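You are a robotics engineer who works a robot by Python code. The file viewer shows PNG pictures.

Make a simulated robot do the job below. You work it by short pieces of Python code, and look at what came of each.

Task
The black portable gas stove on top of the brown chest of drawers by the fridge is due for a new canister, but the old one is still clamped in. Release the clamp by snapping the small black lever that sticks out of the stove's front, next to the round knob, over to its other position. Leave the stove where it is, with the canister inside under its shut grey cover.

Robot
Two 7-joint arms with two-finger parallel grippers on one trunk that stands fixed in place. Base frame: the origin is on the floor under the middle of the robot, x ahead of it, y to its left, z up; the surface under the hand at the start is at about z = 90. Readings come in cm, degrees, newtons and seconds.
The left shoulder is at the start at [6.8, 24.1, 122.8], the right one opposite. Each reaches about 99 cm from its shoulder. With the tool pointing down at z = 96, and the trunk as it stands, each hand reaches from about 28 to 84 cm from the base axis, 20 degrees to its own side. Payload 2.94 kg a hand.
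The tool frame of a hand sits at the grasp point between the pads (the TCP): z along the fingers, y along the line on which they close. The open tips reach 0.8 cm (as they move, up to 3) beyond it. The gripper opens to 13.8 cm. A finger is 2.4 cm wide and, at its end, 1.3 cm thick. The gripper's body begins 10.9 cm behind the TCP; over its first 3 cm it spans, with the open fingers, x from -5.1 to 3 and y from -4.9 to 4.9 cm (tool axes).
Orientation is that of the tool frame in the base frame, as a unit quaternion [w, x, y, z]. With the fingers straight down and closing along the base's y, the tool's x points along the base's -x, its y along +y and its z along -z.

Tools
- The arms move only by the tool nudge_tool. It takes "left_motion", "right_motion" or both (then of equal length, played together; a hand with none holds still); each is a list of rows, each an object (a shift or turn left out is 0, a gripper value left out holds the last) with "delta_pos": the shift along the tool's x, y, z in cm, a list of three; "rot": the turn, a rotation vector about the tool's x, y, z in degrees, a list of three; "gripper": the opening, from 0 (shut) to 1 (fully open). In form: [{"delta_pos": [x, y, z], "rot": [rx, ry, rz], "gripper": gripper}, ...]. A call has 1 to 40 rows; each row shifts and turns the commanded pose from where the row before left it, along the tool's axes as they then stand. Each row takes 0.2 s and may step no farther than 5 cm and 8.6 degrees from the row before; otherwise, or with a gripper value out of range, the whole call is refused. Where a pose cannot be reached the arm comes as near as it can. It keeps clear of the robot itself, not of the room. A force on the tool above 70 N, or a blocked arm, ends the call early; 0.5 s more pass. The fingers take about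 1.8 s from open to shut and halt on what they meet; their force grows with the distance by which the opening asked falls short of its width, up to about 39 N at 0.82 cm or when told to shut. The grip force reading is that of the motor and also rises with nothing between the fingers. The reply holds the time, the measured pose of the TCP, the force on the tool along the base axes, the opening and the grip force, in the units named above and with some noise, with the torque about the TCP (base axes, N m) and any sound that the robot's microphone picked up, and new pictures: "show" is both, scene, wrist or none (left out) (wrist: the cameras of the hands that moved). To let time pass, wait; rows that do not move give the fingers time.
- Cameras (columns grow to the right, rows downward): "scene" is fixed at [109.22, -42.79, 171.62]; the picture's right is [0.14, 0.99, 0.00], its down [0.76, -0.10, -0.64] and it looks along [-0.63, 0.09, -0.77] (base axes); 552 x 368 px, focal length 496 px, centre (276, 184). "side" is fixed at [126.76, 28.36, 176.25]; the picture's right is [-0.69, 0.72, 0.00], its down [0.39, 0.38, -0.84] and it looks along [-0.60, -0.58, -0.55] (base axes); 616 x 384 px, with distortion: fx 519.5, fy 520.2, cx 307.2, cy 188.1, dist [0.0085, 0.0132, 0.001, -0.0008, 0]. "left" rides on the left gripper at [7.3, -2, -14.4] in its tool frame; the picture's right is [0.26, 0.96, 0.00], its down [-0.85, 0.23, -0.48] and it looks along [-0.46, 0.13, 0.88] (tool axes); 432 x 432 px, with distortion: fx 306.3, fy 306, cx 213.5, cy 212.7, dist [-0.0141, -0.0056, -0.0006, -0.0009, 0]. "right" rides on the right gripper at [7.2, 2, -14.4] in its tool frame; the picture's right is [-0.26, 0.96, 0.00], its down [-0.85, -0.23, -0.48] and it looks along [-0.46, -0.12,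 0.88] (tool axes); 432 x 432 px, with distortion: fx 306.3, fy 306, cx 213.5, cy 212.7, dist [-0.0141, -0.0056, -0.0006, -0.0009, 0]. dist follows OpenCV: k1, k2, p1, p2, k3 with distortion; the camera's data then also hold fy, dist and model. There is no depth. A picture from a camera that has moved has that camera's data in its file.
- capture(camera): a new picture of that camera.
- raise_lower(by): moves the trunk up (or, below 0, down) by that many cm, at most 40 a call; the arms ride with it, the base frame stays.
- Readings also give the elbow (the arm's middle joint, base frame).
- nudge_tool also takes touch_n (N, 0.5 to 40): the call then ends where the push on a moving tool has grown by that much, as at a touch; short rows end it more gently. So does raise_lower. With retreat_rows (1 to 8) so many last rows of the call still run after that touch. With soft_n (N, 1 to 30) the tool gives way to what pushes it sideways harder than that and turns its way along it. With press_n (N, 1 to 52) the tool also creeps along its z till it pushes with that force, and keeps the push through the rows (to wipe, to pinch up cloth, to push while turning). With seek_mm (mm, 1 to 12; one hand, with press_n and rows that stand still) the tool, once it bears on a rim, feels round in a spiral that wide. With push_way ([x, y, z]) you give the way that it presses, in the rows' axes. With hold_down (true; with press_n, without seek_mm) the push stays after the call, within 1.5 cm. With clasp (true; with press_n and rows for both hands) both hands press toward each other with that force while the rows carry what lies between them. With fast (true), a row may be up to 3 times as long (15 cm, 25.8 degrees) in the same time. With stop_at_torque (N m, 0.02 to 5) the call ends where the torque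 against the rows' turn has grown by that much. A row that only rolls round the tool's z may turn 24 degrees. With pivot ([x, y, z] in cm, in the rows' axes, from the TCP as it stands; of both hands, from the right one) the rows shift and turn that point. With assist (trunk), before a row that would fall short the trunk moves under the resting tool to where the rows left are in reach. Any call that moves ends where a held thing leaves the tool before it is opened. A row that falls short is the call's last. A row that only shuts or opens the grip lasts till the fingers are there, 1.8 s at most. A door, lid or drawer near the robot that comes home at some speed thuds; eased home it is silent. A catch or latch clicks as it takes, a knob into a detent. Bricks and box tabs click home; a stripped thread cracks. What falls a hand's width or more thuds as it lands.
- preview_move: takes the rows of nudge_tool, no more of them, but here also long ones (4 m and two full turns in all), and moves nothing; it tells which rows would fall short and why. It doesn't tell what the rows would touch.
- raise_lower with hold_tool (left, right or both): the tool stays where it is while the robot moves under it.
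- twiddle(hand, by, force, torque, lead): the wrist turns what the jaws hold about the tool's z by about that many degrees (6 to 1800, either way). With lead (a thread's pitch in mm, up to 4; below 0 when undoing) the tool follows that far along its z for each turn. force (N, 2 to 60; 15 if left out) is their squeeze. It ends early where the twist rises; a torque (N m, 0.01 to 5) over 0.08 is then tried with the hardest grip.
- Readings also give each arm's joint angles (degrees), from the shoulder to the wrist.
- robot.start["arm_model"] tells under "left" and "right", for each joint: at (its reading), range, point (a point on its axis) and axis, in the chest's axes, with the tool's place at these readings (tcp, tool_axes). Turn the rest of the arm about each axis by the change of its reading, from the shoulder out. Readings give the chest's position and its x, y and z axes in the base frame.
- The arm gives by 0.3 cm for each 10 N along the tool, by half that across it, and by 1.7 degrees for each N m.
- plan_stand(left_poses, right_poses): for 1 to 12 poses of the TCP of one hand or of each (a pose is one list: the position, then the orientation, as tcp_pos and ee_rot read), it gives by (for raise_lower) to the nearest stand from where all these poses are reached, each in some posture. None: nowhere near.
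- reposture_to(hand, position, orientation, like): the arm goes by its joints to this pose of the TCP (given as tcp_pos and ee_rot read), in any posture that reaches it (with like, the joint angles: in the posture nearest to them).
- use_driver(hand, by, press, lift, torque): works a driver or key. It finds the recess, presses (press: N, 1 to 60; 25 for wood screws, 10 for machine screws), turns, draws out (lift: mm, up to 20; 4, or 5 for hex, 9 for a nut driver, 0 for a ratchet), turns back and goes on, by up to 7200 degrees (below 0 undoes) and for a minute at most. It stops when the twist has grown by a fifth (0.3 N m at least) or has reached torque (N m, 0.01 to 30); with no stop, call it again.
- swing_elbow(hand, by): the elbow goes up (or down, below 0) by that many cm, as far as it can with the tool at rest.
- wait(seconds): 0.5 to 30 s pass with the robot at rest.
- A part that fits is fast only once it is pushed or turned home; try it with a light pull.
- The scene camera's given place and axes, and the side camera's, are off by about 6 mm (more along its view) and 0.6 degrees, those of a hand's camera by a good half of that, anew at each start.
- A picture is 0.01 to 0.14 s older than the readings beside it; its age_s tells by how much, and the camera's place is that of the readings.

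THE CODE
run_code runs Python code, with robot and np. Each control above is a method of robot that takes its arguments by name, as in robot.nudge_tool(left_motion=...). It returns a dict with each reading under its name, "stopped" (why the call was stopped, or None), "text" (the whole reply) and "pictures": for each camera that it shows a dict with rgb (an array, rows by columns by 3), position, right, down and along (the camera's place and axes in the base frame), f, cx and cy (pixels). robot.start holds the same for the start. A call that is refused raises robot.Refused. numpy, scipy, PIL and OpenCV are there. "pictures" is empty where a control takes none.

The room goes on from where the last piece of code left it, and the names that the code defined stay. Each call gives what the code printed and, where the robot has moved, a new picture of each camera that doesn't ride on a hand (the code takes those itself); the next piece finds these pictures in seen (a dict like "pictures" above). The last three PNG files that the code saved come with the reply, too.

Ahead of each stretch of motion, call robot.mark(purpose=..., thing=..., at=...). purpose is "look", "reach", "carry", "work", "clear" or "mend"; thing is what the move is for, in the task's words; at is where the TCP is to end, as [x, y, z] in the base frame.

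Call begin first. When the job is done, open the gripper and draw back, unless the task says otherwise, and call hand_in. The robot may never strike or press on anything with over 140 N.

Request:
begin()

```text
The code runs in /workdir/runs/start0.
time: 0.0
left_tcp_pos: [58.81, -4.54, 122.43]
left_ee_rot: [-0.001, 0.001, 1.0, 0.0]
left_wrist_force: [0.1, 0.1, 0.8]
left_wrist_torque: [0.01, 0.0, -0.01]
left_gripper_width: 13.81
left_grasp_force: 0.0
left_joint angles: [107.0, 27.5, -53.2, 77.8, 101.4, -113.7, 78.1]
left_elbow: [43.08, 24.58, 133.72]
right_tcp_pos: [22.47, -65.48, 116.49]
right_ee_rot: [0.0, 0.001, 1.0, 0.0]
right_wrist_force: [-0.6, 0.1, -0.4]
right_wrist_torque: [-0.01, -0.03, -0.01]
right_gripper_width: 13.78
right_grasp_force: 0.0
right_joint angles: [115.5, 35.7, 85.1, 117.1, 60.8, 91.4, 47.4]
right_elbow: [38.79, -33.8, 139.71]
trunk travel left (down, up): [-37.5, 35.9]
chest position: [2.58, -0.03, 120.4]
chest axes: [[0.9975, -0.0002, -0.0702], [0.0002, 1.0, 0.0004], [0.0702, -0.0004, 0.9975]]
at 0 s; pictures: scene, side
```

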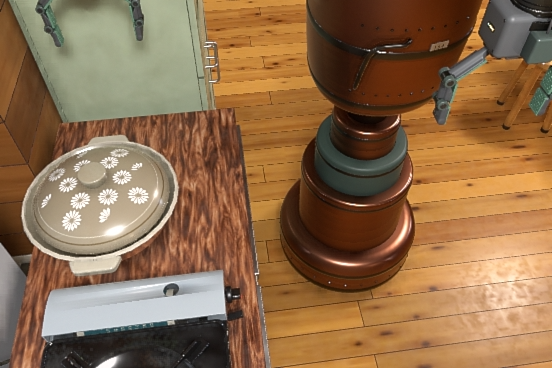

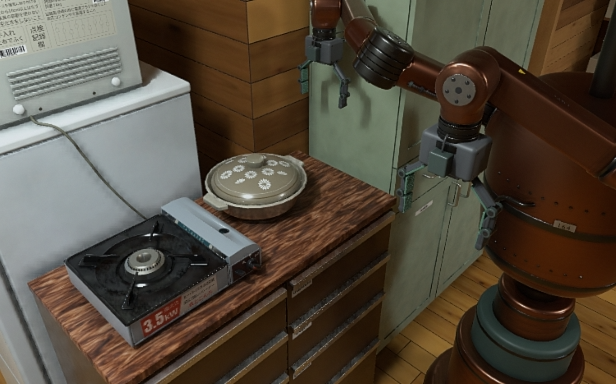

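```python
from PIL import Image
import cv2, os
print(robot.start.keys())
P={}
for c in ['scene','side','left','right']:
    r=robot.capture(camera=c)
    P[c]=r['pictures'][c]
    print(c,{k:v for k,v in P[c].items() if k!='rgb'})
def crop(p,box,s,name):
    im=Image.fromarray(np.asarray(p['rgb']).astype(np.uint8)).crop(box)
    im=im.resize((im.width*s,im.height*s),Image.BICUBIC)
    im.save(name)
crop(P['scene'],(180,250,290,350),8,'a.png')
crop(P['side'],(190,220,290,310),9,'b.png')
crop(P['left'],(0,0,432,432),2,'c.png')
print(robot.start['arm_model'])
```

```text
dict_keys(['stopped', 'text', 'time', 'left_tcp_pos', 'left_ee_rot', 'left_wrist_force', 'left_wrist_torque', 'left_gripper_width', 'left_grasp_force', 'left_joint angles', 'left_elbow', 'right_tcp_pos', 'right_ee_rot', 'right_wrist_force', 'right_wrist_torque', 'right_gripper_width', 'right_grasp_force', 'right_joint angles', 'right_elbow', 'trunk travel left (down, up)', 'chest position', 'chest axes', 'pictures', 'arm_model'])
scene {'position': array([109.22, -42.79, 171.62]), 'right': array([0.1363, 0.9907, 0.    ]), 'down': array([ 0.7623, -0.1048, -0.6386]), 'along': array([-0.6327,  0.087 , -0.7695]), 'f': 496.0, 'cx': 276.0, 'cy': 184.0, 'age_s': 0.045}
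side {'position': array([126.76,  28.36, 176.25]), 'right': array([-0.6941,  0.7198,  0.    ]), 'down': array([ 0.3945,  0.3804, -0.8365]), 'along': array([-0.6021, -0.5806, -0.548 ]), 'f': 519.5, 'cx': 307.2, 'cy': 188.1, 'fy': 520.2, 'dist': array([ 0.0085,  0.0132,  0.001 , -0.0008,  0.    ]), 'model': 'radial', 'age_s': 0.022}
left {'position': array([ 51.54,  -6.34, 137.02]), 'right': array([-0.2625,  0.965 ,  0.002 ]), 'down': array([0.8495, 0.2301, 0.4748]), 'along': array([ 0.4577,  0.1263, -0.8801]), 'f': 306.3, 'cx': 213.5, 'cy': 212.7, 'fy': 306.0, 'dist': array([-0.0141, -0.0056, -0.0006, -0.0009,  0.    ]), 'model': 'radial', 'age_s': 0.027}
right {'position': array([ 15.1 , -63.42, 130.74]), 'right': array([ 2.617e-01,  9.651e-01, -8.000e-04]), 'down': array([ 0.8488, -0.2298,  0.4762]), 'along': array([ 0.4594, -0.1253, -0.8793]), 'f': 306.3, 'cx': 213.5, 'cy': 212.7, 'fy': 306.0, 'dist': array([-0.0141, -0.0056, -0.0006, -0.0009,  0.    ]), 'model': 'radial', 'age_s': 0.025}
{'left': {'at': [106.97, 27.45, -53.24, 77.82, 101.36, -113.73, 78.11], 'range': [[-66.0, 170.0], [-23.0, 147.0], [-147.0, 147.0], [2.0, 144.0], [-164.0, 164.0], [-115.0, 115.0], [-172.0, 172.0]], 'point': [[1.96, 17.54, 0.0], [4.04, 24.1, 2.7], [14.61, 25.06, 6.37], [39.15, 24.34, 16.08], [43.88, 15.32, 21.44], [54.05, -4.36, 31.64], [54.43, -4.37, 26.16]], 'axis': [[0.0001, -0.9555, -0.2952], [-0.2923, -0.2823, 0.9137], [-0.941, -0.0854, -0.3274], [0.3362, -0.3457, -0.8761], [-0.161, 0.8954, -0.4151], [-0.976, -0.207, -0.068], [-0.0696, 0.0004, 0.9976]], 'slides': [False, False, False, False, False, False, False], 'tcp': [55.84, -4.37, 6.01], 'tool_axes': [[-0.9976, -0.001, -0.0696], [-0.0009, 1.0, -0.0005], [0.0696, -0.0004, -0.9976]]}, 'right': {'at': [115.52, 35.67, 85.11, 117.15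, 60.77, 91.41, 47.4], 'range': [[-66.0, 170.0], [-23.0, 147.0], [-147.0, 147.0], [2.0, 144.0], [-164.0, 164.0], [-115.0, 115.0], [-172.0, 172.0]], 'point': [[1.95, -17.45, 0.01], [3.92, -23.92, 3.0], [13.54, -25.96, 8.44], [34.94, -33.64, 21.85], [29.41, -43.62, 23.29], [18.31, -65.35, 23.1], [18.69, -65.35, 17.61]], 'axis': [[-0.0001, -0.9552, 0.2959], [0.4311, -0.267, -0.8619], [0.8557, -0.1819, 0.4844], [0.4051, -0.3468, -0.8459], [-0.6769, -0.7358, -0.0226], [0.7342, -0.677, 0.0519], [0.0702, -0.0005, -0.9975]], 'slides': [False, False, False, False, False, False, False], 'tcp': [20.11, -65.36, -2.54], 'tool_axes': [[-0.9975, 0.0001, -0.0702], [0.0001, 1.0, -0.0005], [0.0702, -0.0005, -0.9975]]}}
at 0 s; pictures: a.png, b.png, c.png
```

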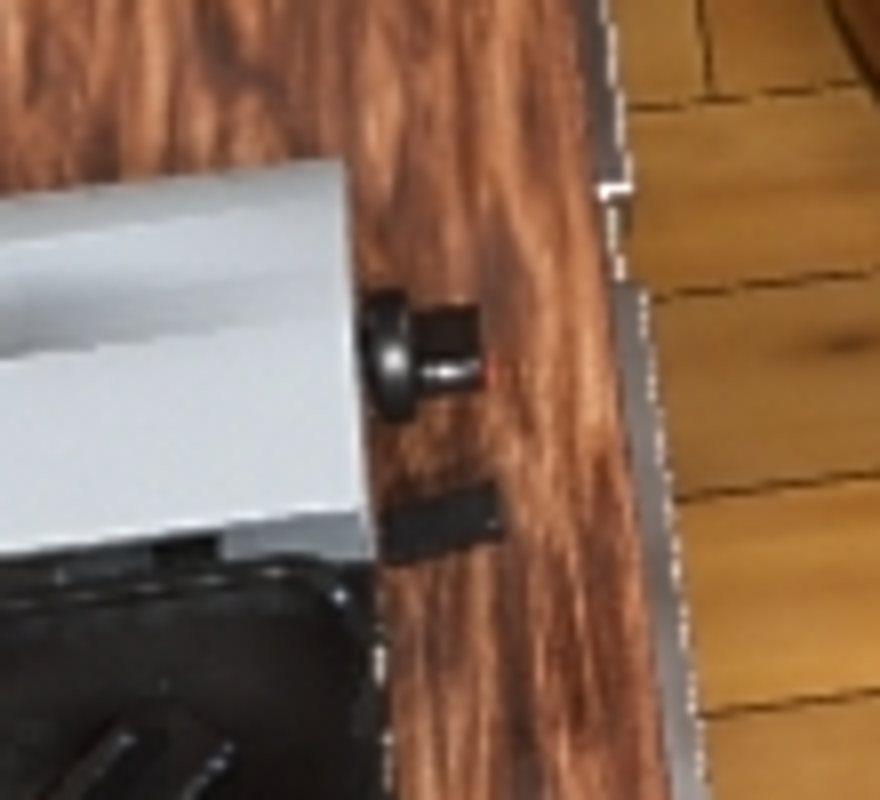

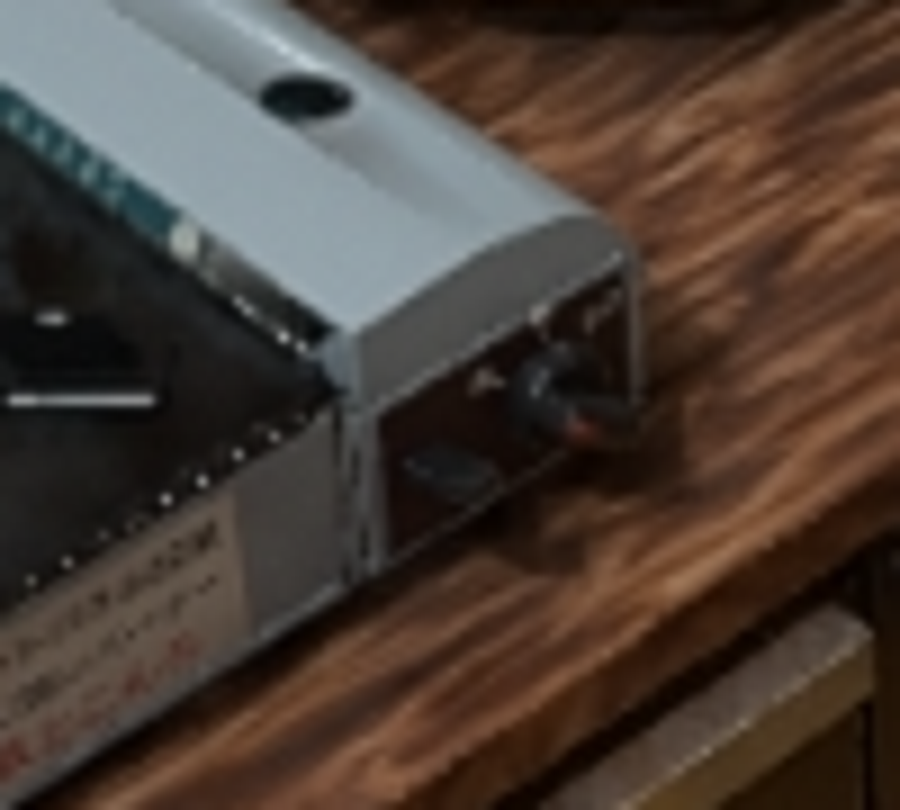

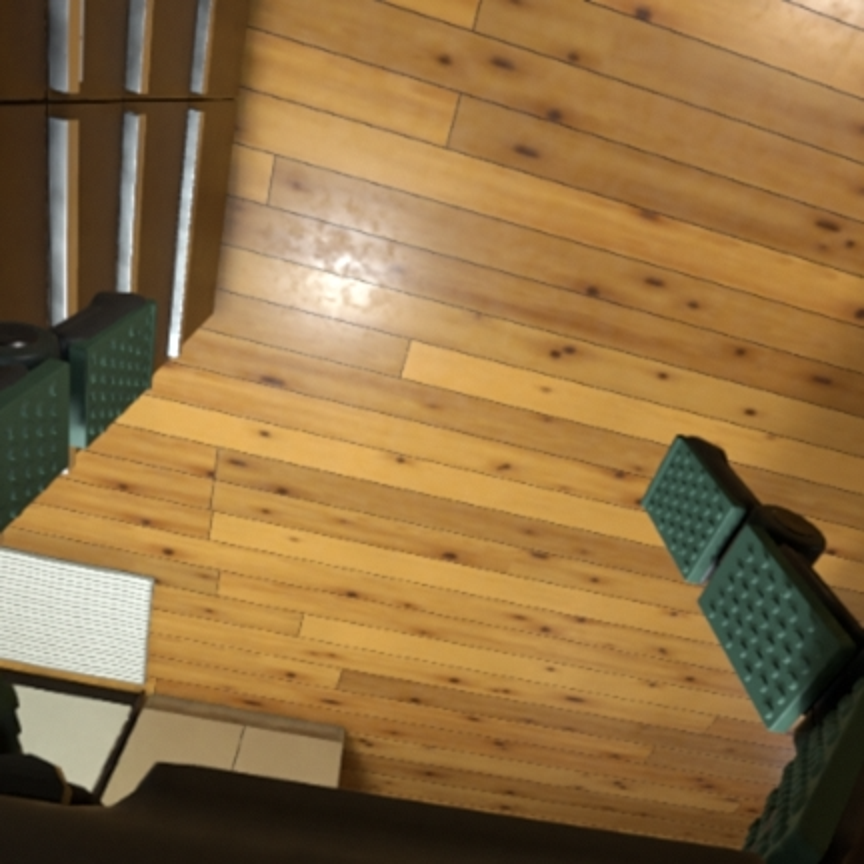

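```python
def ray(p,u,v):
    fx=p['f'];fy=p.get('fy',fx)
    K=np.array([[fx,0,p['cx']],[0,fy,p['cy']],[0,0,1]],float)
    d=np.array(p.get('dist',np.zeros(5)),float)
    x,y=cv2.undistortPoints(np.array([[[u,v]]],float),K,d)[0,0]
    r=np.array(p['along'])+x*np.array(p['right'])+y*np.array(p['down'])
    return np.array(p['position'],float),r/np.linalg.norm(r)
def tri(*obs):
    A=np.zeros((3,3));b=np.zeros(3);R=[]
    for p,u,v in obs:
        o,d=ray(p,u,v);M=np.eye(3)-np.outer(d,d);A+=M;b+=M@o;R.append((o,M))
    X=np.linalg.solve(A,b)
    return X.round(2),[round(float(np.linalg.norm(M@(X-o))),2) for o,M in R]
def proj(p,X):
    X=np.array(X,float)-p['position']
    c=np.array([X@p['right'],X@p['down'],X@p['along']])
    fx=p['f'];fy=p.get('fy',fx)
    K=np.array([[fx,0,p['cx']],[0,fy,p['cy']],[0,0,1]],float)
    return cv2.projectPoints(c[None],np.zeros(3),np.zeros(3),K,np.array(p.get('dist',np.zeros(5)),float))[0][0,0]
def onz(p,u,v,z):
    o,d=ray(p,u,v);return (o+d*(z-o[2])/d[2]).round(2)
S=P['scene'];D=P['side']
s=lambda x,y:(S,180+x/8,250+y/8)
d=lambda x,y:(D,190+x/9,220+y/9)
print('lever tip',tri(s(500,512),d(482,487)))
print('lever base',tri(s(385,535),d(422,455)))
print('knob red',tri(s(487,375),d(582,430)))
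print('cover corner +x',tri(s(368,510),d(357,335)))
print('cover hole',tri((S,171.5,290),d(307,97)))
print('top corner',tri((S,233.5,108),(D,397,199)))
print('top corner',tri((S,60,123),(D,300,151)))
def enh(p,box,s,name,g=0.55):
    a=(255*(np.asarray(p['rgb'])/255.)**g).astype(np.uint8)
    im=Image.fromarray(a).crop(box); im=im.resize((im.width*s,im.height*s),Image.LANCZOS); im.save(name)
acc={}
for c in ['scene','side']:
    acc[c]=dict(P[c]); acc[c]['rgb']=np.mean([robot.capture(camera=c)['pictures'][c]['rgb'] for i in range(8)],axis=0)
enh(acc['side'],(215,235,275,295),15,'a.png')
enh(acc['scene'],(210,275,270,335),15,'b.png')
enh(acc['side'],(20,140,420,384),3,'c.png',0.8)
```

```text
lever tip (array([ 73.14, -43.41,  94.99]), [0.08, 0.08])
lever base (array([ 73.13, -45.81,  94.56]), [0.09, 0.09])
knob red (array([ 69.87, -43.39,  94.76]), [0.04, 0.04])
cover corner +x (array([ 74.78, -45.89,  99.48]), [0.01, 0.01])
cover hole (array([ 69.66, -54.25,  99.61]), [0.05, 0.05])
top corner (array([ 16.62, -40.61,  89.45]), [0.35, 0.35])
top corner (array([ 15.19, -82.54,  88.7 ]), [0.19, 0.19])
at 0 s; pictures: a.png, b.png, c.png
```

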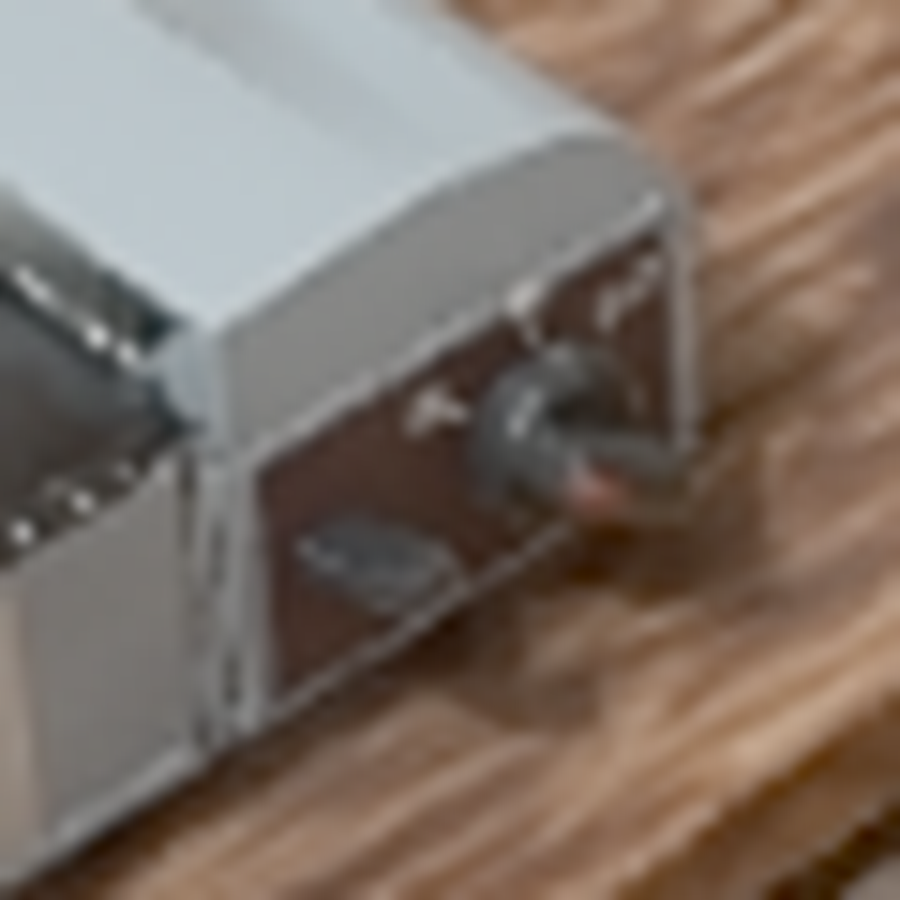

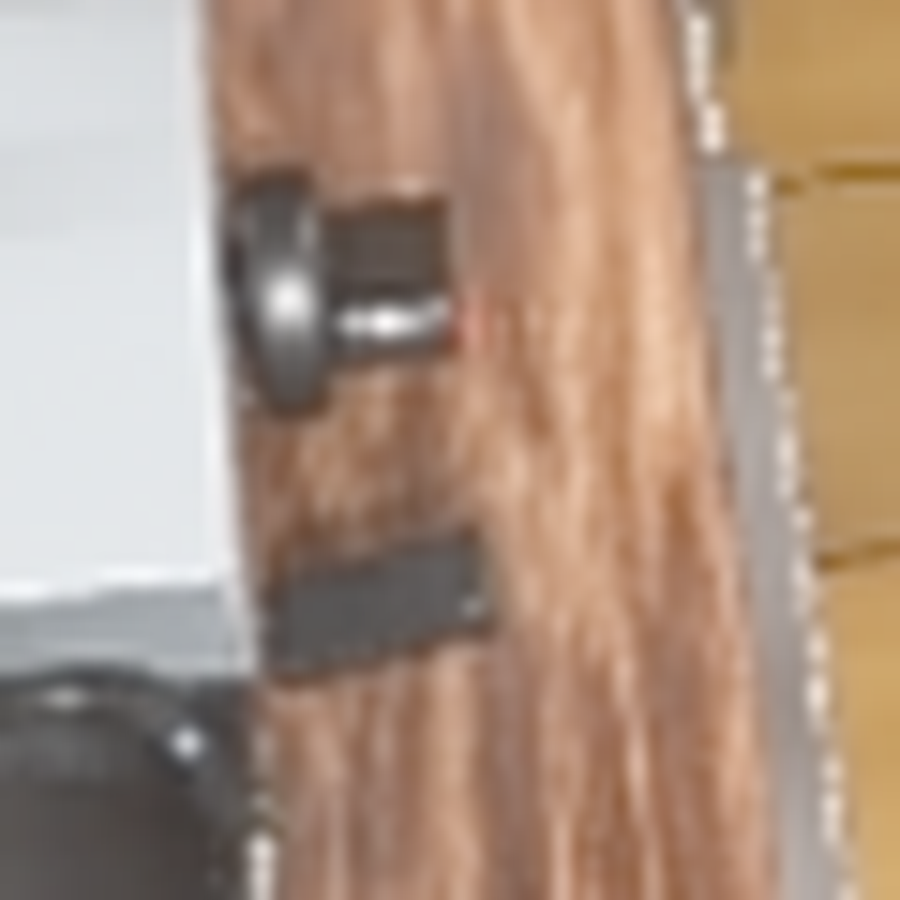

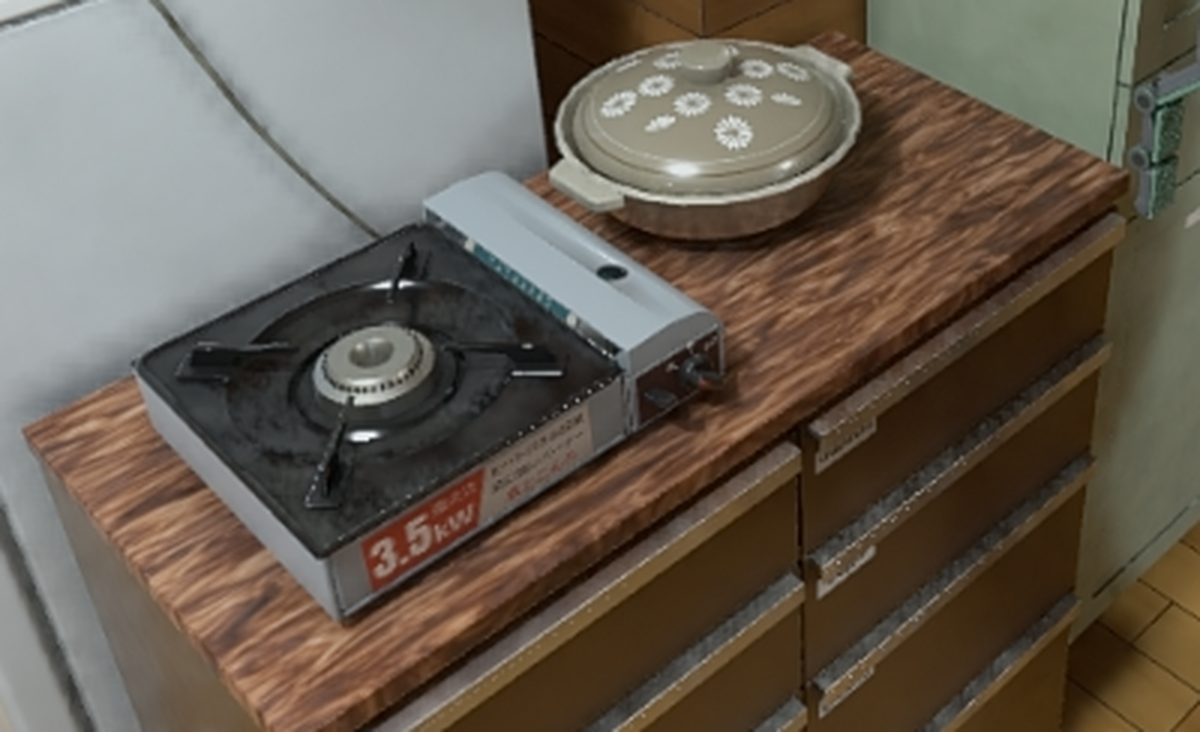

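```python
from scipy.spatial.transform import Rotation as Rot, Slerp
def q2R(q): return Rot.from_quat([q[1],q[2],q[3],q[0]])
def R2q(R):
    q=R.as_quat(); return [q[3],q[0],q[1],q[2]]
def ori(t,yaw=0):
    c,s_=np.cos(np.radians(t)),np.sin(np.radians(t))
    M=np.array([[-1,0,0],[0,s_,-c],[0,-c,-s_]]).T
    return Rot.from_euler('z',yaw,degrees=True)*Rot.from_matrix(M)
def rows_from(p0,R0,poses,grips=None):
    rows=[];p,R=np.array(p0,float),R0
    for i,(p1,R1) in enumerate(poses):
        r={'delta_pos':R.inv().apply(np.array(p1)-p).tolist(),'rot':(R.inv()*R1).as_rotvec(degrees=True).tolist()}
        if grips is not None: r['gripper']=float(grips[i])
        rows.append(r);p,R=np.array(p1,float),R1
    return rows
def bez(pts,u):
    pts=[np.array(p,float) for p in pts]
    while len(pts)>1: pts=[a*(1-u)+b*u for a,b in zip(pts[:-1],pts[1:])]
    return pts[0]
def path(pts,R0,R1,n):
    sl=Slerp([0,1],Rot.concatenate([R0,R1]))
    us=np.arange(1,n+1)/n; us=0.4*us+0.6*(3*us**2-2*us**3)
    return [(bez(pts,u),sl(min(u,1))) for u in us]
p0=np.array(robot.start['right_tcp_pos']);R0=q2R(robot.start['right_ee_rot'])
for t in [20,30,40]:
    goal=[73.4,-38.5,100]
    ps=path([p0,[58,-46,117],goal],R0,ori(t),22)
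    rows=rows_from(p0,R0,ps,np.clip(1-np.arange(1,23)/12,0,1))
    print(t,max(np.linalg.norm(r['delta_pos']) for r in rows),robot.preview_move(right_motion=rows)['text'])
print(tri((S,92,173),(D,255,159)))
```

```text
20 3.7275795589008385 every row is in reach
30 3.727579558900839 every row is in reach
40 3.727579558900838 every row is in reach
(array([ 48.02, -67.19, 105.32]), [0.19, 0.19])
at 0 s; pictures: scene, side
```

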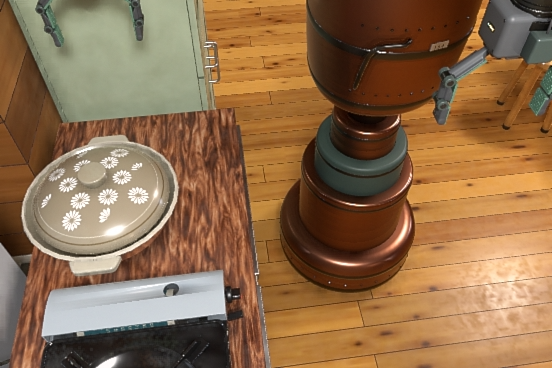

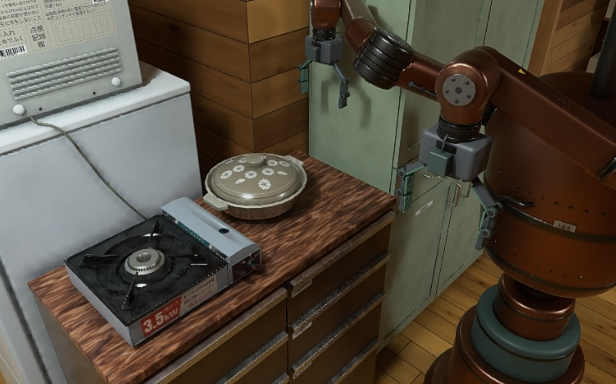

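```python
goal=[73.4,-38.5,100]
ps=path([p0,[58,-46,117],goal],R0,ori(30),22)
rows=rows_from(p0,R0,ps,np.clip(1-np.arange(1,23)/12,0,1))
robot.mark(purpose='reach',thing="small black lever on the stove's front",at=goal)
r=robot.nudge_tool(right_motion=rows,show='wrist')
print(r['text'])
W1=r['pictures']['right'];r1=r
def avg(c,n=6):
    ps=[robot.capture(camera=c)['pictures'][c] for i in range(n)]
    p=dict(ps[-1]);p['rgb']=np.mean([q['rgb'] for q in ps],axis=0)
    p['position']=np.mean([q['position'] for q in ps],axis=0)
    return p
W1=avg('right')
enh(W1,(0,0,432,432),2,'a.png',0.6)
print(proj(W1,[73.14,-43.41,94.99]),proj(W1,[73.13,-45.81,94.56]))
```

```text
time: 5.0
left_tcp_pos: [58.84, -4.34, 122.45]
left_ee_rot: [-0.001, 0.001, 1.0, 0.0]
left_wrist_force: [-0.4, 0.2, 0.0]
left_wrist_torque: [0.01, 0.0, 0.04]
left_gripper_width: 13.81
left_grasp_force: 0.0
left_joint angles: [107.0, 27.4, -53.3, 77.7, 101.3, -113.7, 78.0]
left_elbow: [43.08, 24.58, 133.72]
right_tcp_pos: [73.3, -38.44, 99.7]
right_ee_rot: [0.0, -0.001, 0.866, -0.501]
right_wrist_force: [-0.6, -0.2, -0.3]
right_wrist_torque: [0.02, 0.01, 0.04]
right_gripper_width: 0.0
right_grasp_force: 31.0
right_joint angles: [82.0, -17.5, 71.3, 65.8, 65.5, 76.6, 154.6]
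right_elbow: [38.38, -7.51, 110.95]
right joints allow a turn about the tool's z of: [20.0, -160.0]
trunk travel left (down, up): [-37.5, 35.9]
chest position: [2.57, 0.02, 120.43]
chest axes: [[0.9976, 0.0, -0.07], [0.0, 1.0, 0.0], [0.07, 0.0, 0.9976]]
[236.34466973 157.87810015] [224.1922496  151.01318078]
at 5 s; pictures: scene, side, a.png
```

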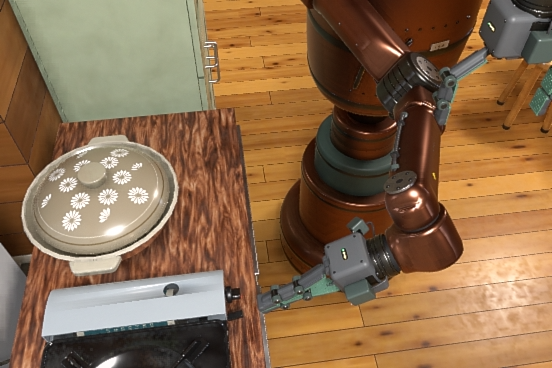

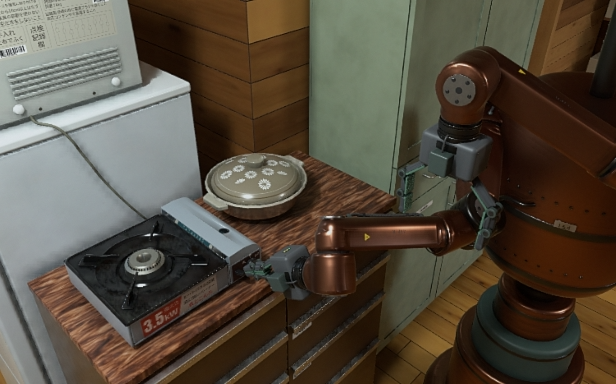

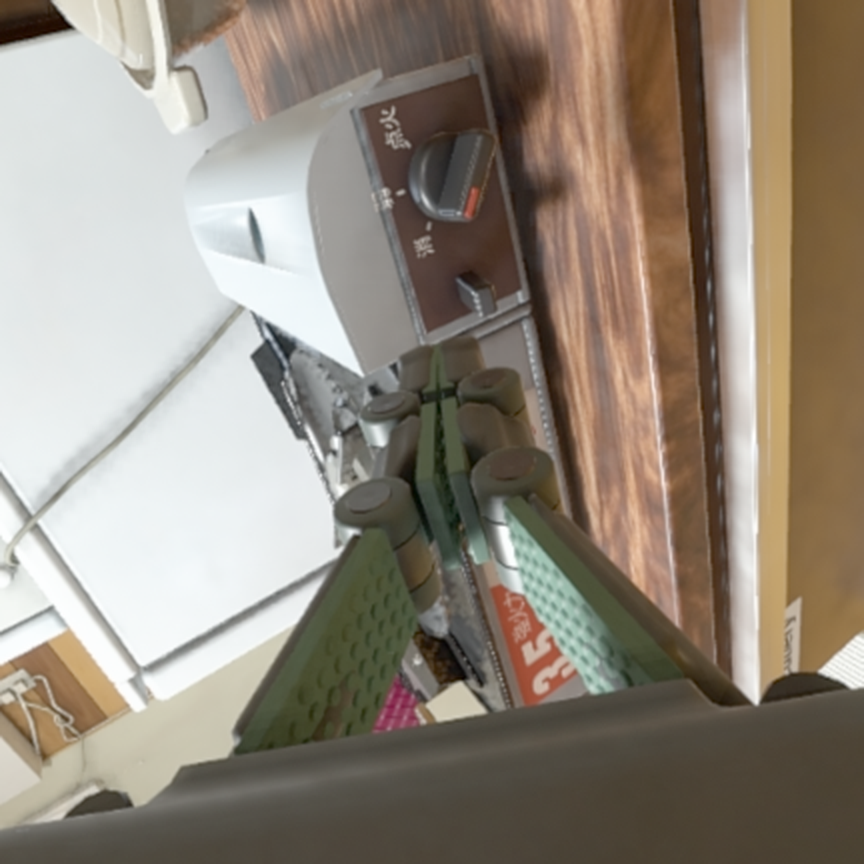

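```python
S1=avg('scene');D1=avg('side')
enh(W1,(190,120,280,210),10,'a.png',0.6)
enh(S1,(215,270,305,330),10,'b.png',0.6)
enh(D1,(220,235,295,295),12,'c.png',0.6)
print({k:v for k,v in W1.items() if k!='rgb'})
pt=np.array(r1['right_tcp_pos']);Rt=q2R(r1['right_ee_rot'])
for z in [0,1,2,3]:
    X=pt+Rt.apply([1.2,0,z]);print(z,X.round(2),proj(W1,X),proj(S1,pt+Rt.apply([0,0,z])))
```

```text
{'position': array([ 65.91, -24.94, 105.32]), 'right': array([ 0.2598,  0.4812, -0.8372]), 'down': array([0.8481, 0.3011, 0.4361]), 'along': array([ 0.4619, -0.8233, -0.3299]), 'f': 306.3, 'cx': 213.5, 'cy': 212.7, 'fy': 306.0, 'dist': array([-0.0141, -0.0056, -0.0006, -0.0009,  0.    ]), 'model': 'radial', 'age_s': 0.025}
0 [ 72.1  -38.44  99.7 ] [209.91869261 188.22269665] [272.29267737 298.38030925]
1 [ 72.1  -39.31  99.2 ] [210.11376084 180.76345197] [266.89903204 300.51549736]
2 [ 72.1  -40.18  98.7 ] [210.28909237 174.05038463] [261.54734549 302.6340752 ]
3 [ 72.1  -41.04  98.21] [210.44753198 167.97711301] [256.23712997 304.73623586]
at 5 s; pictures: a.png, b.png, c.png
```

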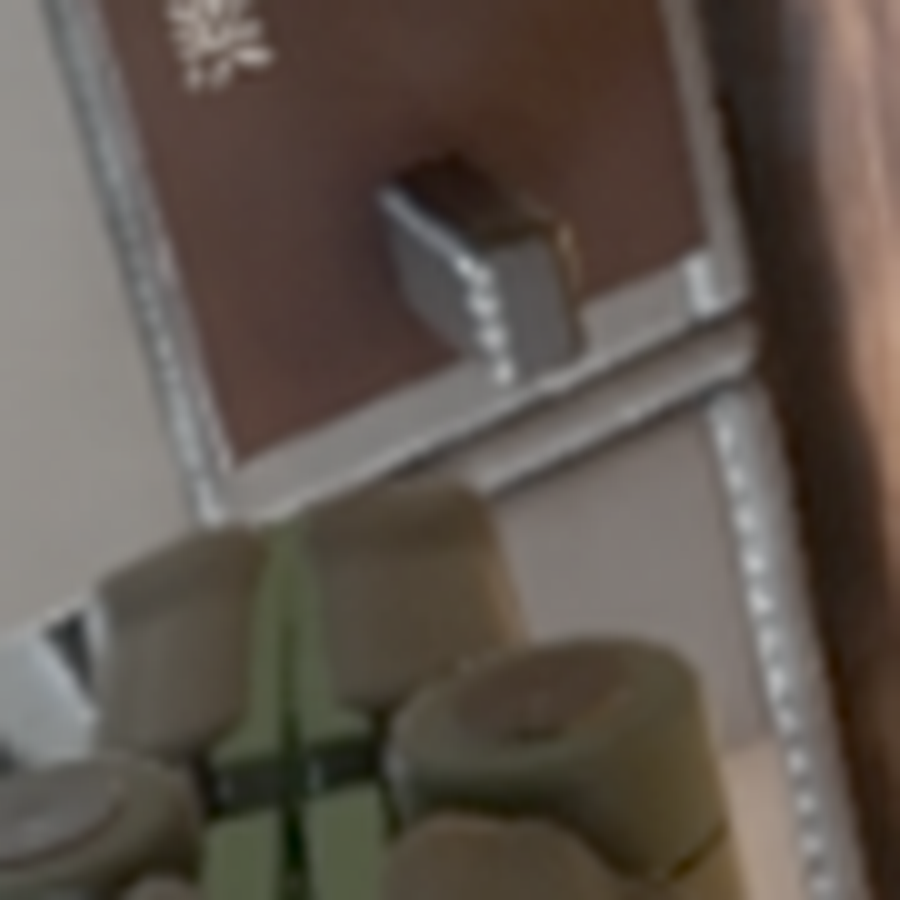

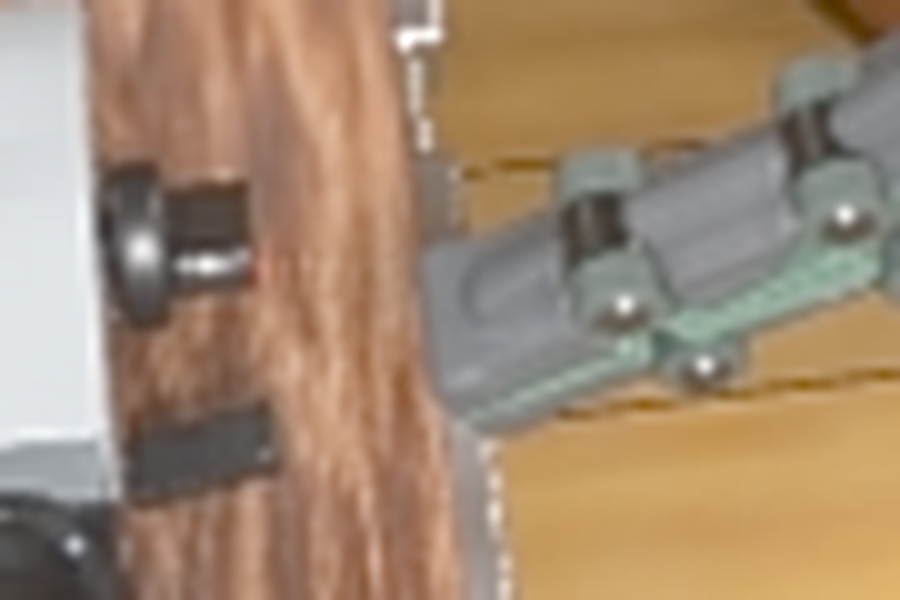

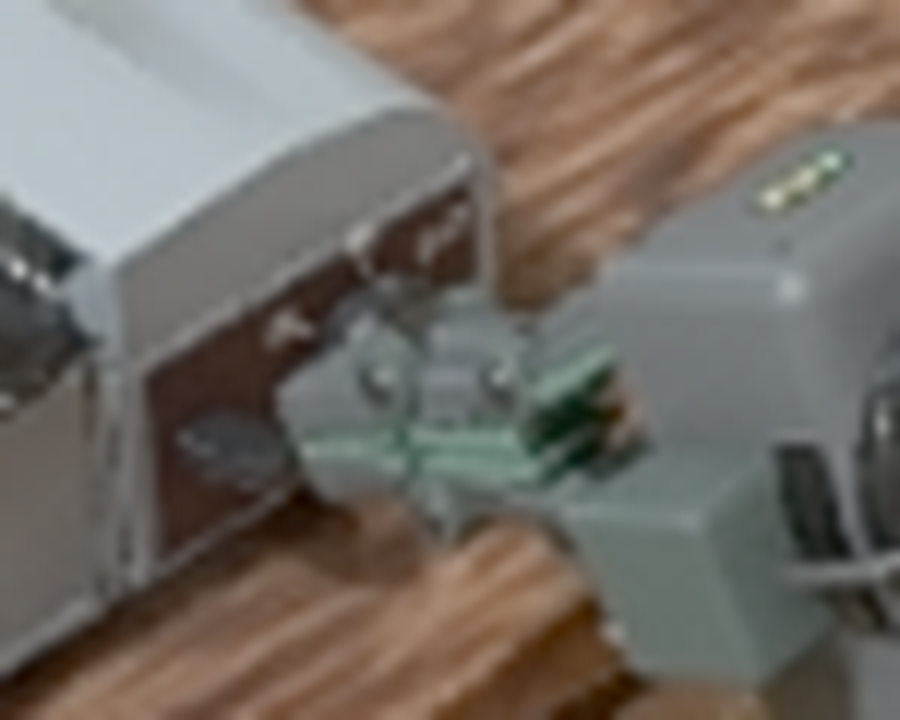

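```python
w=lambda x,y:(W1,190+x/10,120+y/10)
s=lambda x,y:(S1,210+x/15,275+y/15)
s2=lambda x,y:(S1,215+x/10,270+y/10)
d=lambda x,y:(D1,215+x/15,235+y/15)
d2=lambda x,y:(D1,220+x/12,235+y/12)
print('base -x top',tri(w(385,192),s(262,570)))
print('tip -x top',tri(w(475,255),s(478,522)))
print('tip +x top',tri(w(505,380),s(490,605)))
print('tip +x bot',tri(w(582,350),s(495,635)))
print('red',tri((W1,235.5,103),s(470,330)),tri((W1,235.5,103),d(592,488)))
print('panel corner top +x',tri(w(237,468),d(257,472)))
print('panel corner bot +x',tri(w(702,250),d(272,700)))
print('panel corner top -x',tri((W1,180.5,54),d(668,232)))
print('cover corner',tri((W1,182,188),d(222,335)),tri((W1,182,188),(S1,226,313.7)))
# fingertip
print('pad tip +x',tri(s2(465,425),d2(303,445)))
print('upper tip -x',tri(w(105,585),s2(422,250)))
for z in [2,2.3,2.6]:
  print(z)
  for y in [-1.3,0,1.3]:
    for x in [1.2,-1.2]:
      X=pt+Rt.apply([x,y,z]);print(x,y,X.round(2),((proj(W1,X)-[190,120])*10).round(),((proj(S1,X)-[215,270])*10).round(),((proj(D1,X)-[220,235])*12).round())
```

```text
base -x top (array([ 72.24, -45.8 ,  94.04]), [0.16, 0.16])
tip -x top (array([ 72.25, -43.39,  94.72]), [0.08, 0.08])
tip +x top (array([ 73.22, -43.36,  94.72]), [0.05, 0.05])
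tip +x bot (array([ 73.25, -43.35,  94.04]), [0.05, 0.05])
red (array([ 69.52, -43.31,  94.11]), [0.01, 0.01]) (array([ 69.53, -43.91,  93.98]), [0.21, 0.21])
panel corner top +x (array([ 74.05, -46.36,  95.74]), [0.19, 0.19])
panel corner bot +x (array([ 74.08, -46.5 ,  90.93]), [0.21, 0.21])
panel corner top -x (array([ 65.74, -46.31,  95.68]), [0.03, 0.03])
cover corner (array([ 74.51, -46.26,  98.84]), [0.17, 0.17]) (array([ 74.47, -45.91,  98.8 ]), [0.01, 0.01])
pad tip +x (array([ 74.96, -40.38,  98.66]), [0.01, 0.01])
upper tip -x (array([ 72.22, -40.69,  99.21]), [0.08, 0.08])
2
1.2 -1.3 [ 72.1  -40.82  99.83] [-13. 595.] [414. 230.] [403. 309.]
-1.2 -1.3 [ 74.5  -40.82  99.83] [103. 945.] [432. 369.] [303. 373.]
1.2 0 [ 72.1  -40.18  98.7 ] [203. 541.] [457. 258.] [429. 372.]
-1.2 0 [ 74.5  -40.17  98.7 ] [308. 897.] [475. 396.] [330. 436.]
1.2 1.3 [ 72.1  -39.53  97.58] [423. 485.] [498. 285.] [456. 434.]
-1.2 1.3 [ 74.5  -39.52  97.57] [516. 847.] [516. 422.] [357. 499.]
2.3
1.2 -1.3 [ 72.1  -41.08  99.68] [-10. 576.] [398. 237.] [394. 309.]
-1.2 -1.3 [ 74.5  -41.08  99.68] [105. 922.] [416. 376.] [294. 372.]
1.2 0 [ 72.1  -40.44  98.55] [203. 522.] [441. 265.] [420. 372.]
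-1.2 0 [ 74.5  -40.43  98.55] [307. 874.] [458. 402.] [321. 436.]
1.2 1.3 [ 72.1  -39.79  97.43] [420. 466.] [482. 292.] [447. 434.]
-1.2 1.3 [ 74.5  -39.78  97.43] [512. 825.] [500. 428.] [348. 499.]
2.6
1.2 -1.3 [ 72.1  -41.34  99.53] [ -6. 557.] [383. 243.] [385. 309.]
-1.2 -1.3 [ 74.5  -41.34  99.53] [107. 900.] [399. 382.] [285. 372.]
1.2 0 [ 72.1  -40.7   98.41] [204. 503.] [425. 271.] [411. 371.]
-1.2 0 [ 74.5  -40.69  98.4 ] [306. 852.] [442. 408.] [312. 435.]
1.2 1.3 [ 72.1  -40.05  97.28] [418. 449.] [466. 298.] [438. 433.]
-1.2 1.3 [ 74.5  -40.04  97.28] [508. 803.] [484. 434.] [339. 498.]
at 5 s; pictures: none, as the robot has not moved
```

```python
E=np.array([0,1.25,2.2])
R1=ori(22)
goal=np.array([72.9,-44.45,96.0])-R1.apply(E)
pc=np.array(r1['right_tcp_pos']);Rc=q2R(r1['right_ee_rot'])
ps=path([pc,(pc+goal)/2+[0,-0.5,0.4],goal],Rc,R1,6)
rows=rows_from(pc,Rc,ps)
print(goal,robot.preview_move(right_motion=rows)['text'])
robot.mark(purpose='reach',thing="small black lever on the stove's front",at=goal.tolist())
r2=robot.nudge_tool(right_motion=rows,touch_n=5)
print(r2['text'])
W2=avg('right');S2=avg('scene');D2=avg('side')
enh(W2,(160,110,300,230),7,'a.png',0.6)
enh(S2,(205,275,295,335),10,'b.png',0.6)
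enh(D2,(215,240,290,300),12,'c.png',0.6)
```

```text
[ 72.9        -42.87845376  97.98311432] every row is in reach
time: 7.5
left_tcp_pos: [58.86, -4.36, 122.43]
left_ee_rot: [-0.001, 0.001, 1.0, 0.0]
left_wrist_force: [0.1, 0.4, 0.0]
left_wrist_torque: [0.03, -0.03, 0.02]
left_gripper_width: 13.81
left_grasp_force: 0.0
left_joint angles: [106.9, 27.4, -53.3, 77.8, 101.3, -113.7, 78.0]
left_elbow: [43.08, 24.58, 133.72]
right_tcp_pos: [72.89, -42.87, 98.04]
right_ee_rot: [0.002, 0.0, 0.829, -0.559]
right_wrist_force: [-0.3, 0.2, 0.6]
right_wrist_torque: [-0.02, -0.02, 0.03]
right_gripper_width: 0.0
right_grasp_force: 31.2
right_joint angles: [77.0, -15.7, 69.3, 64.2, 61.1, 71.9, 159.3]
right_elbow: [38.17, -9.09, 108.22]
right joints allow a turn about the tool's z of: [10.0, -290.0]
trunk travel left (down, up): [-37.5, 35.9]
chest position: [2.62, 0.0, 120.48]
chest axes: [[0.9976, 0.0, -0.0699], [0.0, 1.0, 0.0002], [0.0699, -0.0002, 0.9976]]
at 7 s; pictures: scene, side, a.png, b.png, c.png
```

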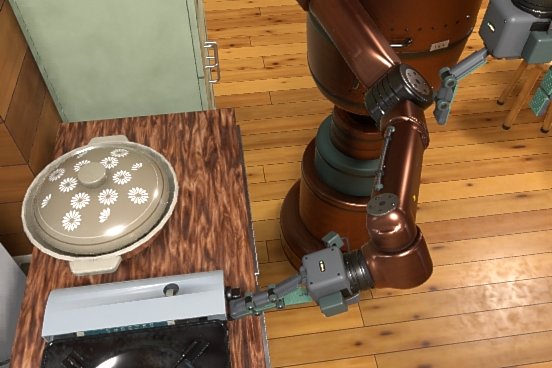

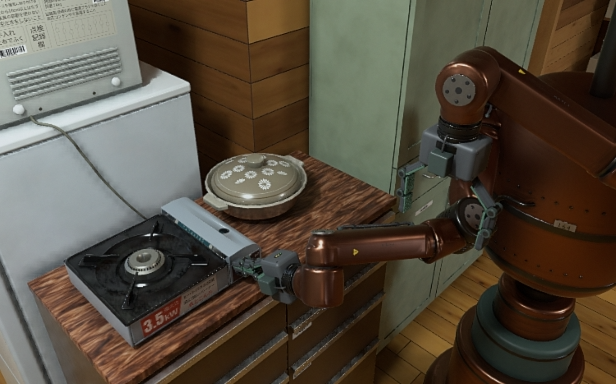

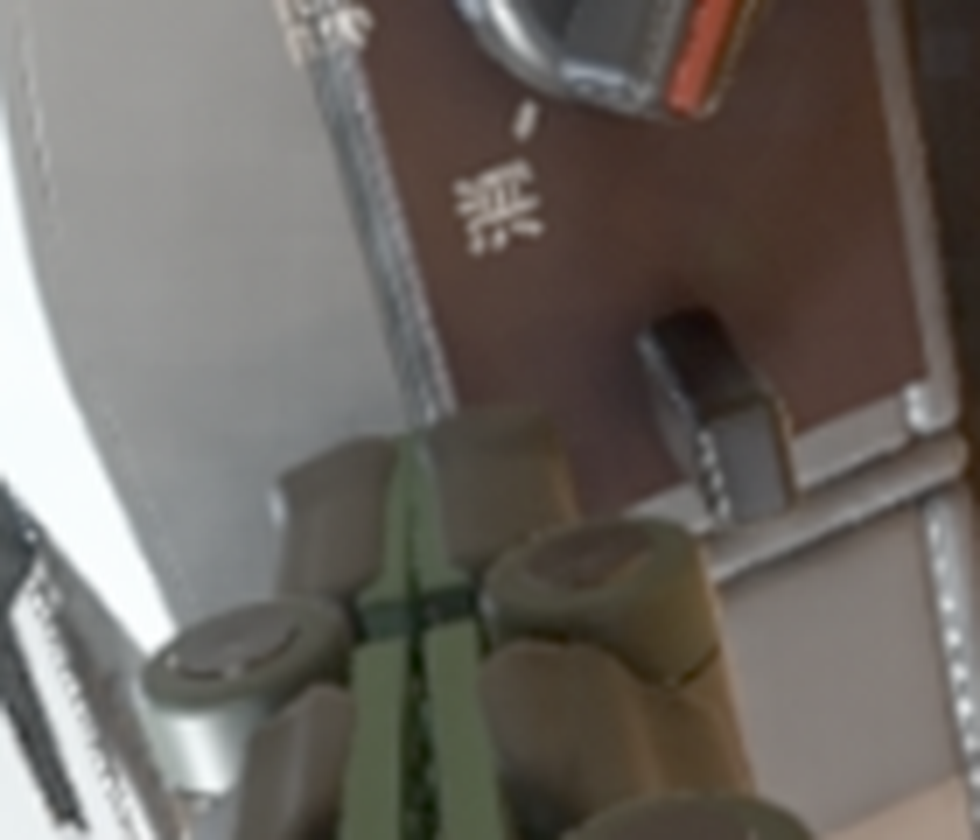

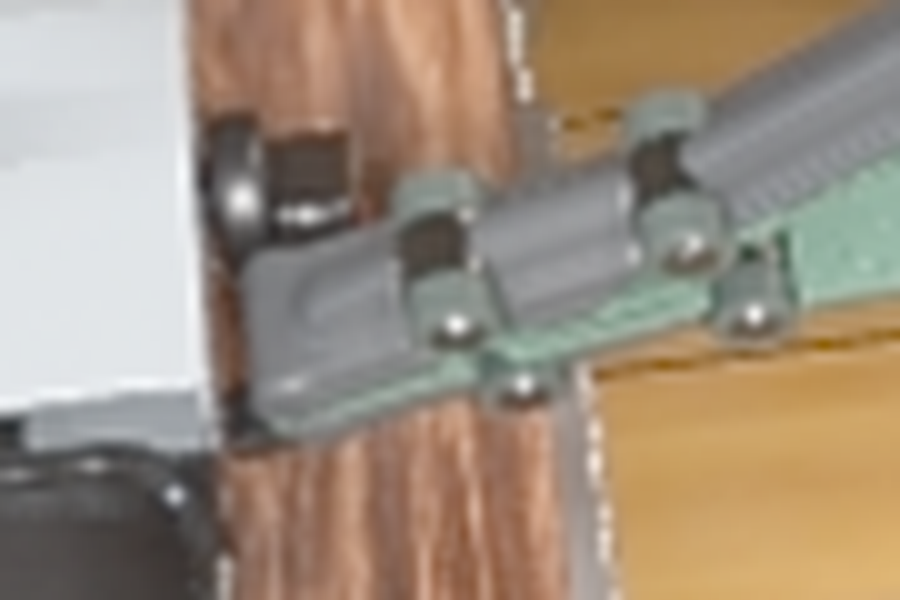

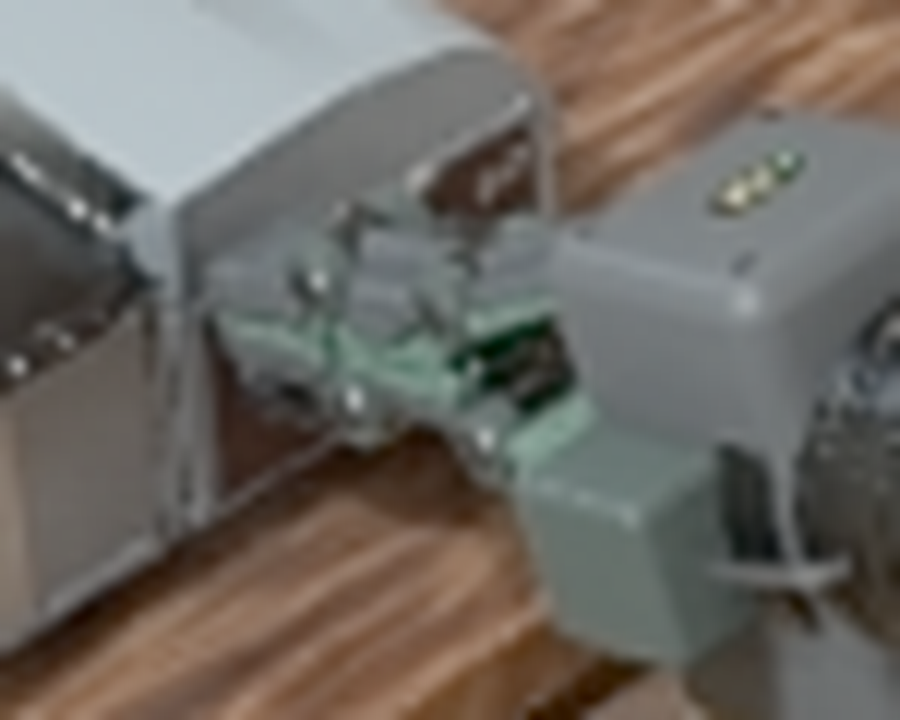

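```python
pc=np.array(r2['right_tcp_pos']);Rc=q2R(r2['right_ee_rot'])
steps=[0.35]*3+[0.2]*11
rows=[{'delta_pos':Rc.inv().apply([0,0,-h]).tolist()} for h in steps]
robot.mark(purpose='work',thing="small black lever on the stove's front",at=(pc+[0,0,-sum(steps)]).tolist())
r3=robot.nudge_tool(right_motion=rows,touch_n=10)
print(r3['stopped']);print(r3['text'])
W3=avg('right');S3=avg('scene');D3=avg('side')
enh(W3,(160,110,300,230),7,'a.png',0.6)
enh(S3,(205,275,295,335),10,'b.png',0.6)
enh(D3,(215,240,290,300),12,'c.png',0.6)
```

```text
stopped in row 14 (right hand): the force on the tool changed by as much as was asked; the commanded pose now lies on the row's line, as far along as the tool got
time: 10.9
left_tcp_pos: [58.82, -4.32, 122.45]
left_ee_rot: [-0.001, 0.0, 1.0, 0.0]
left_wrist_force: [0.5, 0.2, 0.0]
left_wrist_torque: [-0.01, -0.02, 0.0]
left_gripper_width: 13.81
left_grasp_force: 0.0
left_joint angles: [106.9, 27.4, -53.3, 77.7, 101.3, -113.7, 78.0]
left_elbow: [43.08, 24.58, 133.72]
right_tcp_pos: [72.94, -42.71, 95.81]
right_ee_rot: [0.002, 0.001, 0.827, -0.562]
right_wrist_force: [0.1, 0.6, 2.9]
right_wrist_torque: [-0.06, 0.0, -0.02]
right_gripper_width: 0.0
right_grasp_force: 30.9
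right_joint angles: [75.3, -15.1, 68.7, 61.8, 61.3, 72.1, 162.1]
right_elbow: [38.19, -9.91, 107.24]
right joints allow a turn about the tool's z of: [10.0, -360.0]
trunk travel left (down, up): [-37.6, 35.8]
chest position: [2.58, 0.04, 120.47]
chest axes: [[0.9976, -0.0001, -0.0696], [0.0001, 1.0, -0.0002], [0.0696, 0.0002, 0.9976]]
stopped in row 14 (right hand): the force on the tool changed by as much as was asked; the commanded pose now lies on the row's line, as far along as the tool got
at 12 s; pictures: scene, side, a.png, b.png, c.png
```

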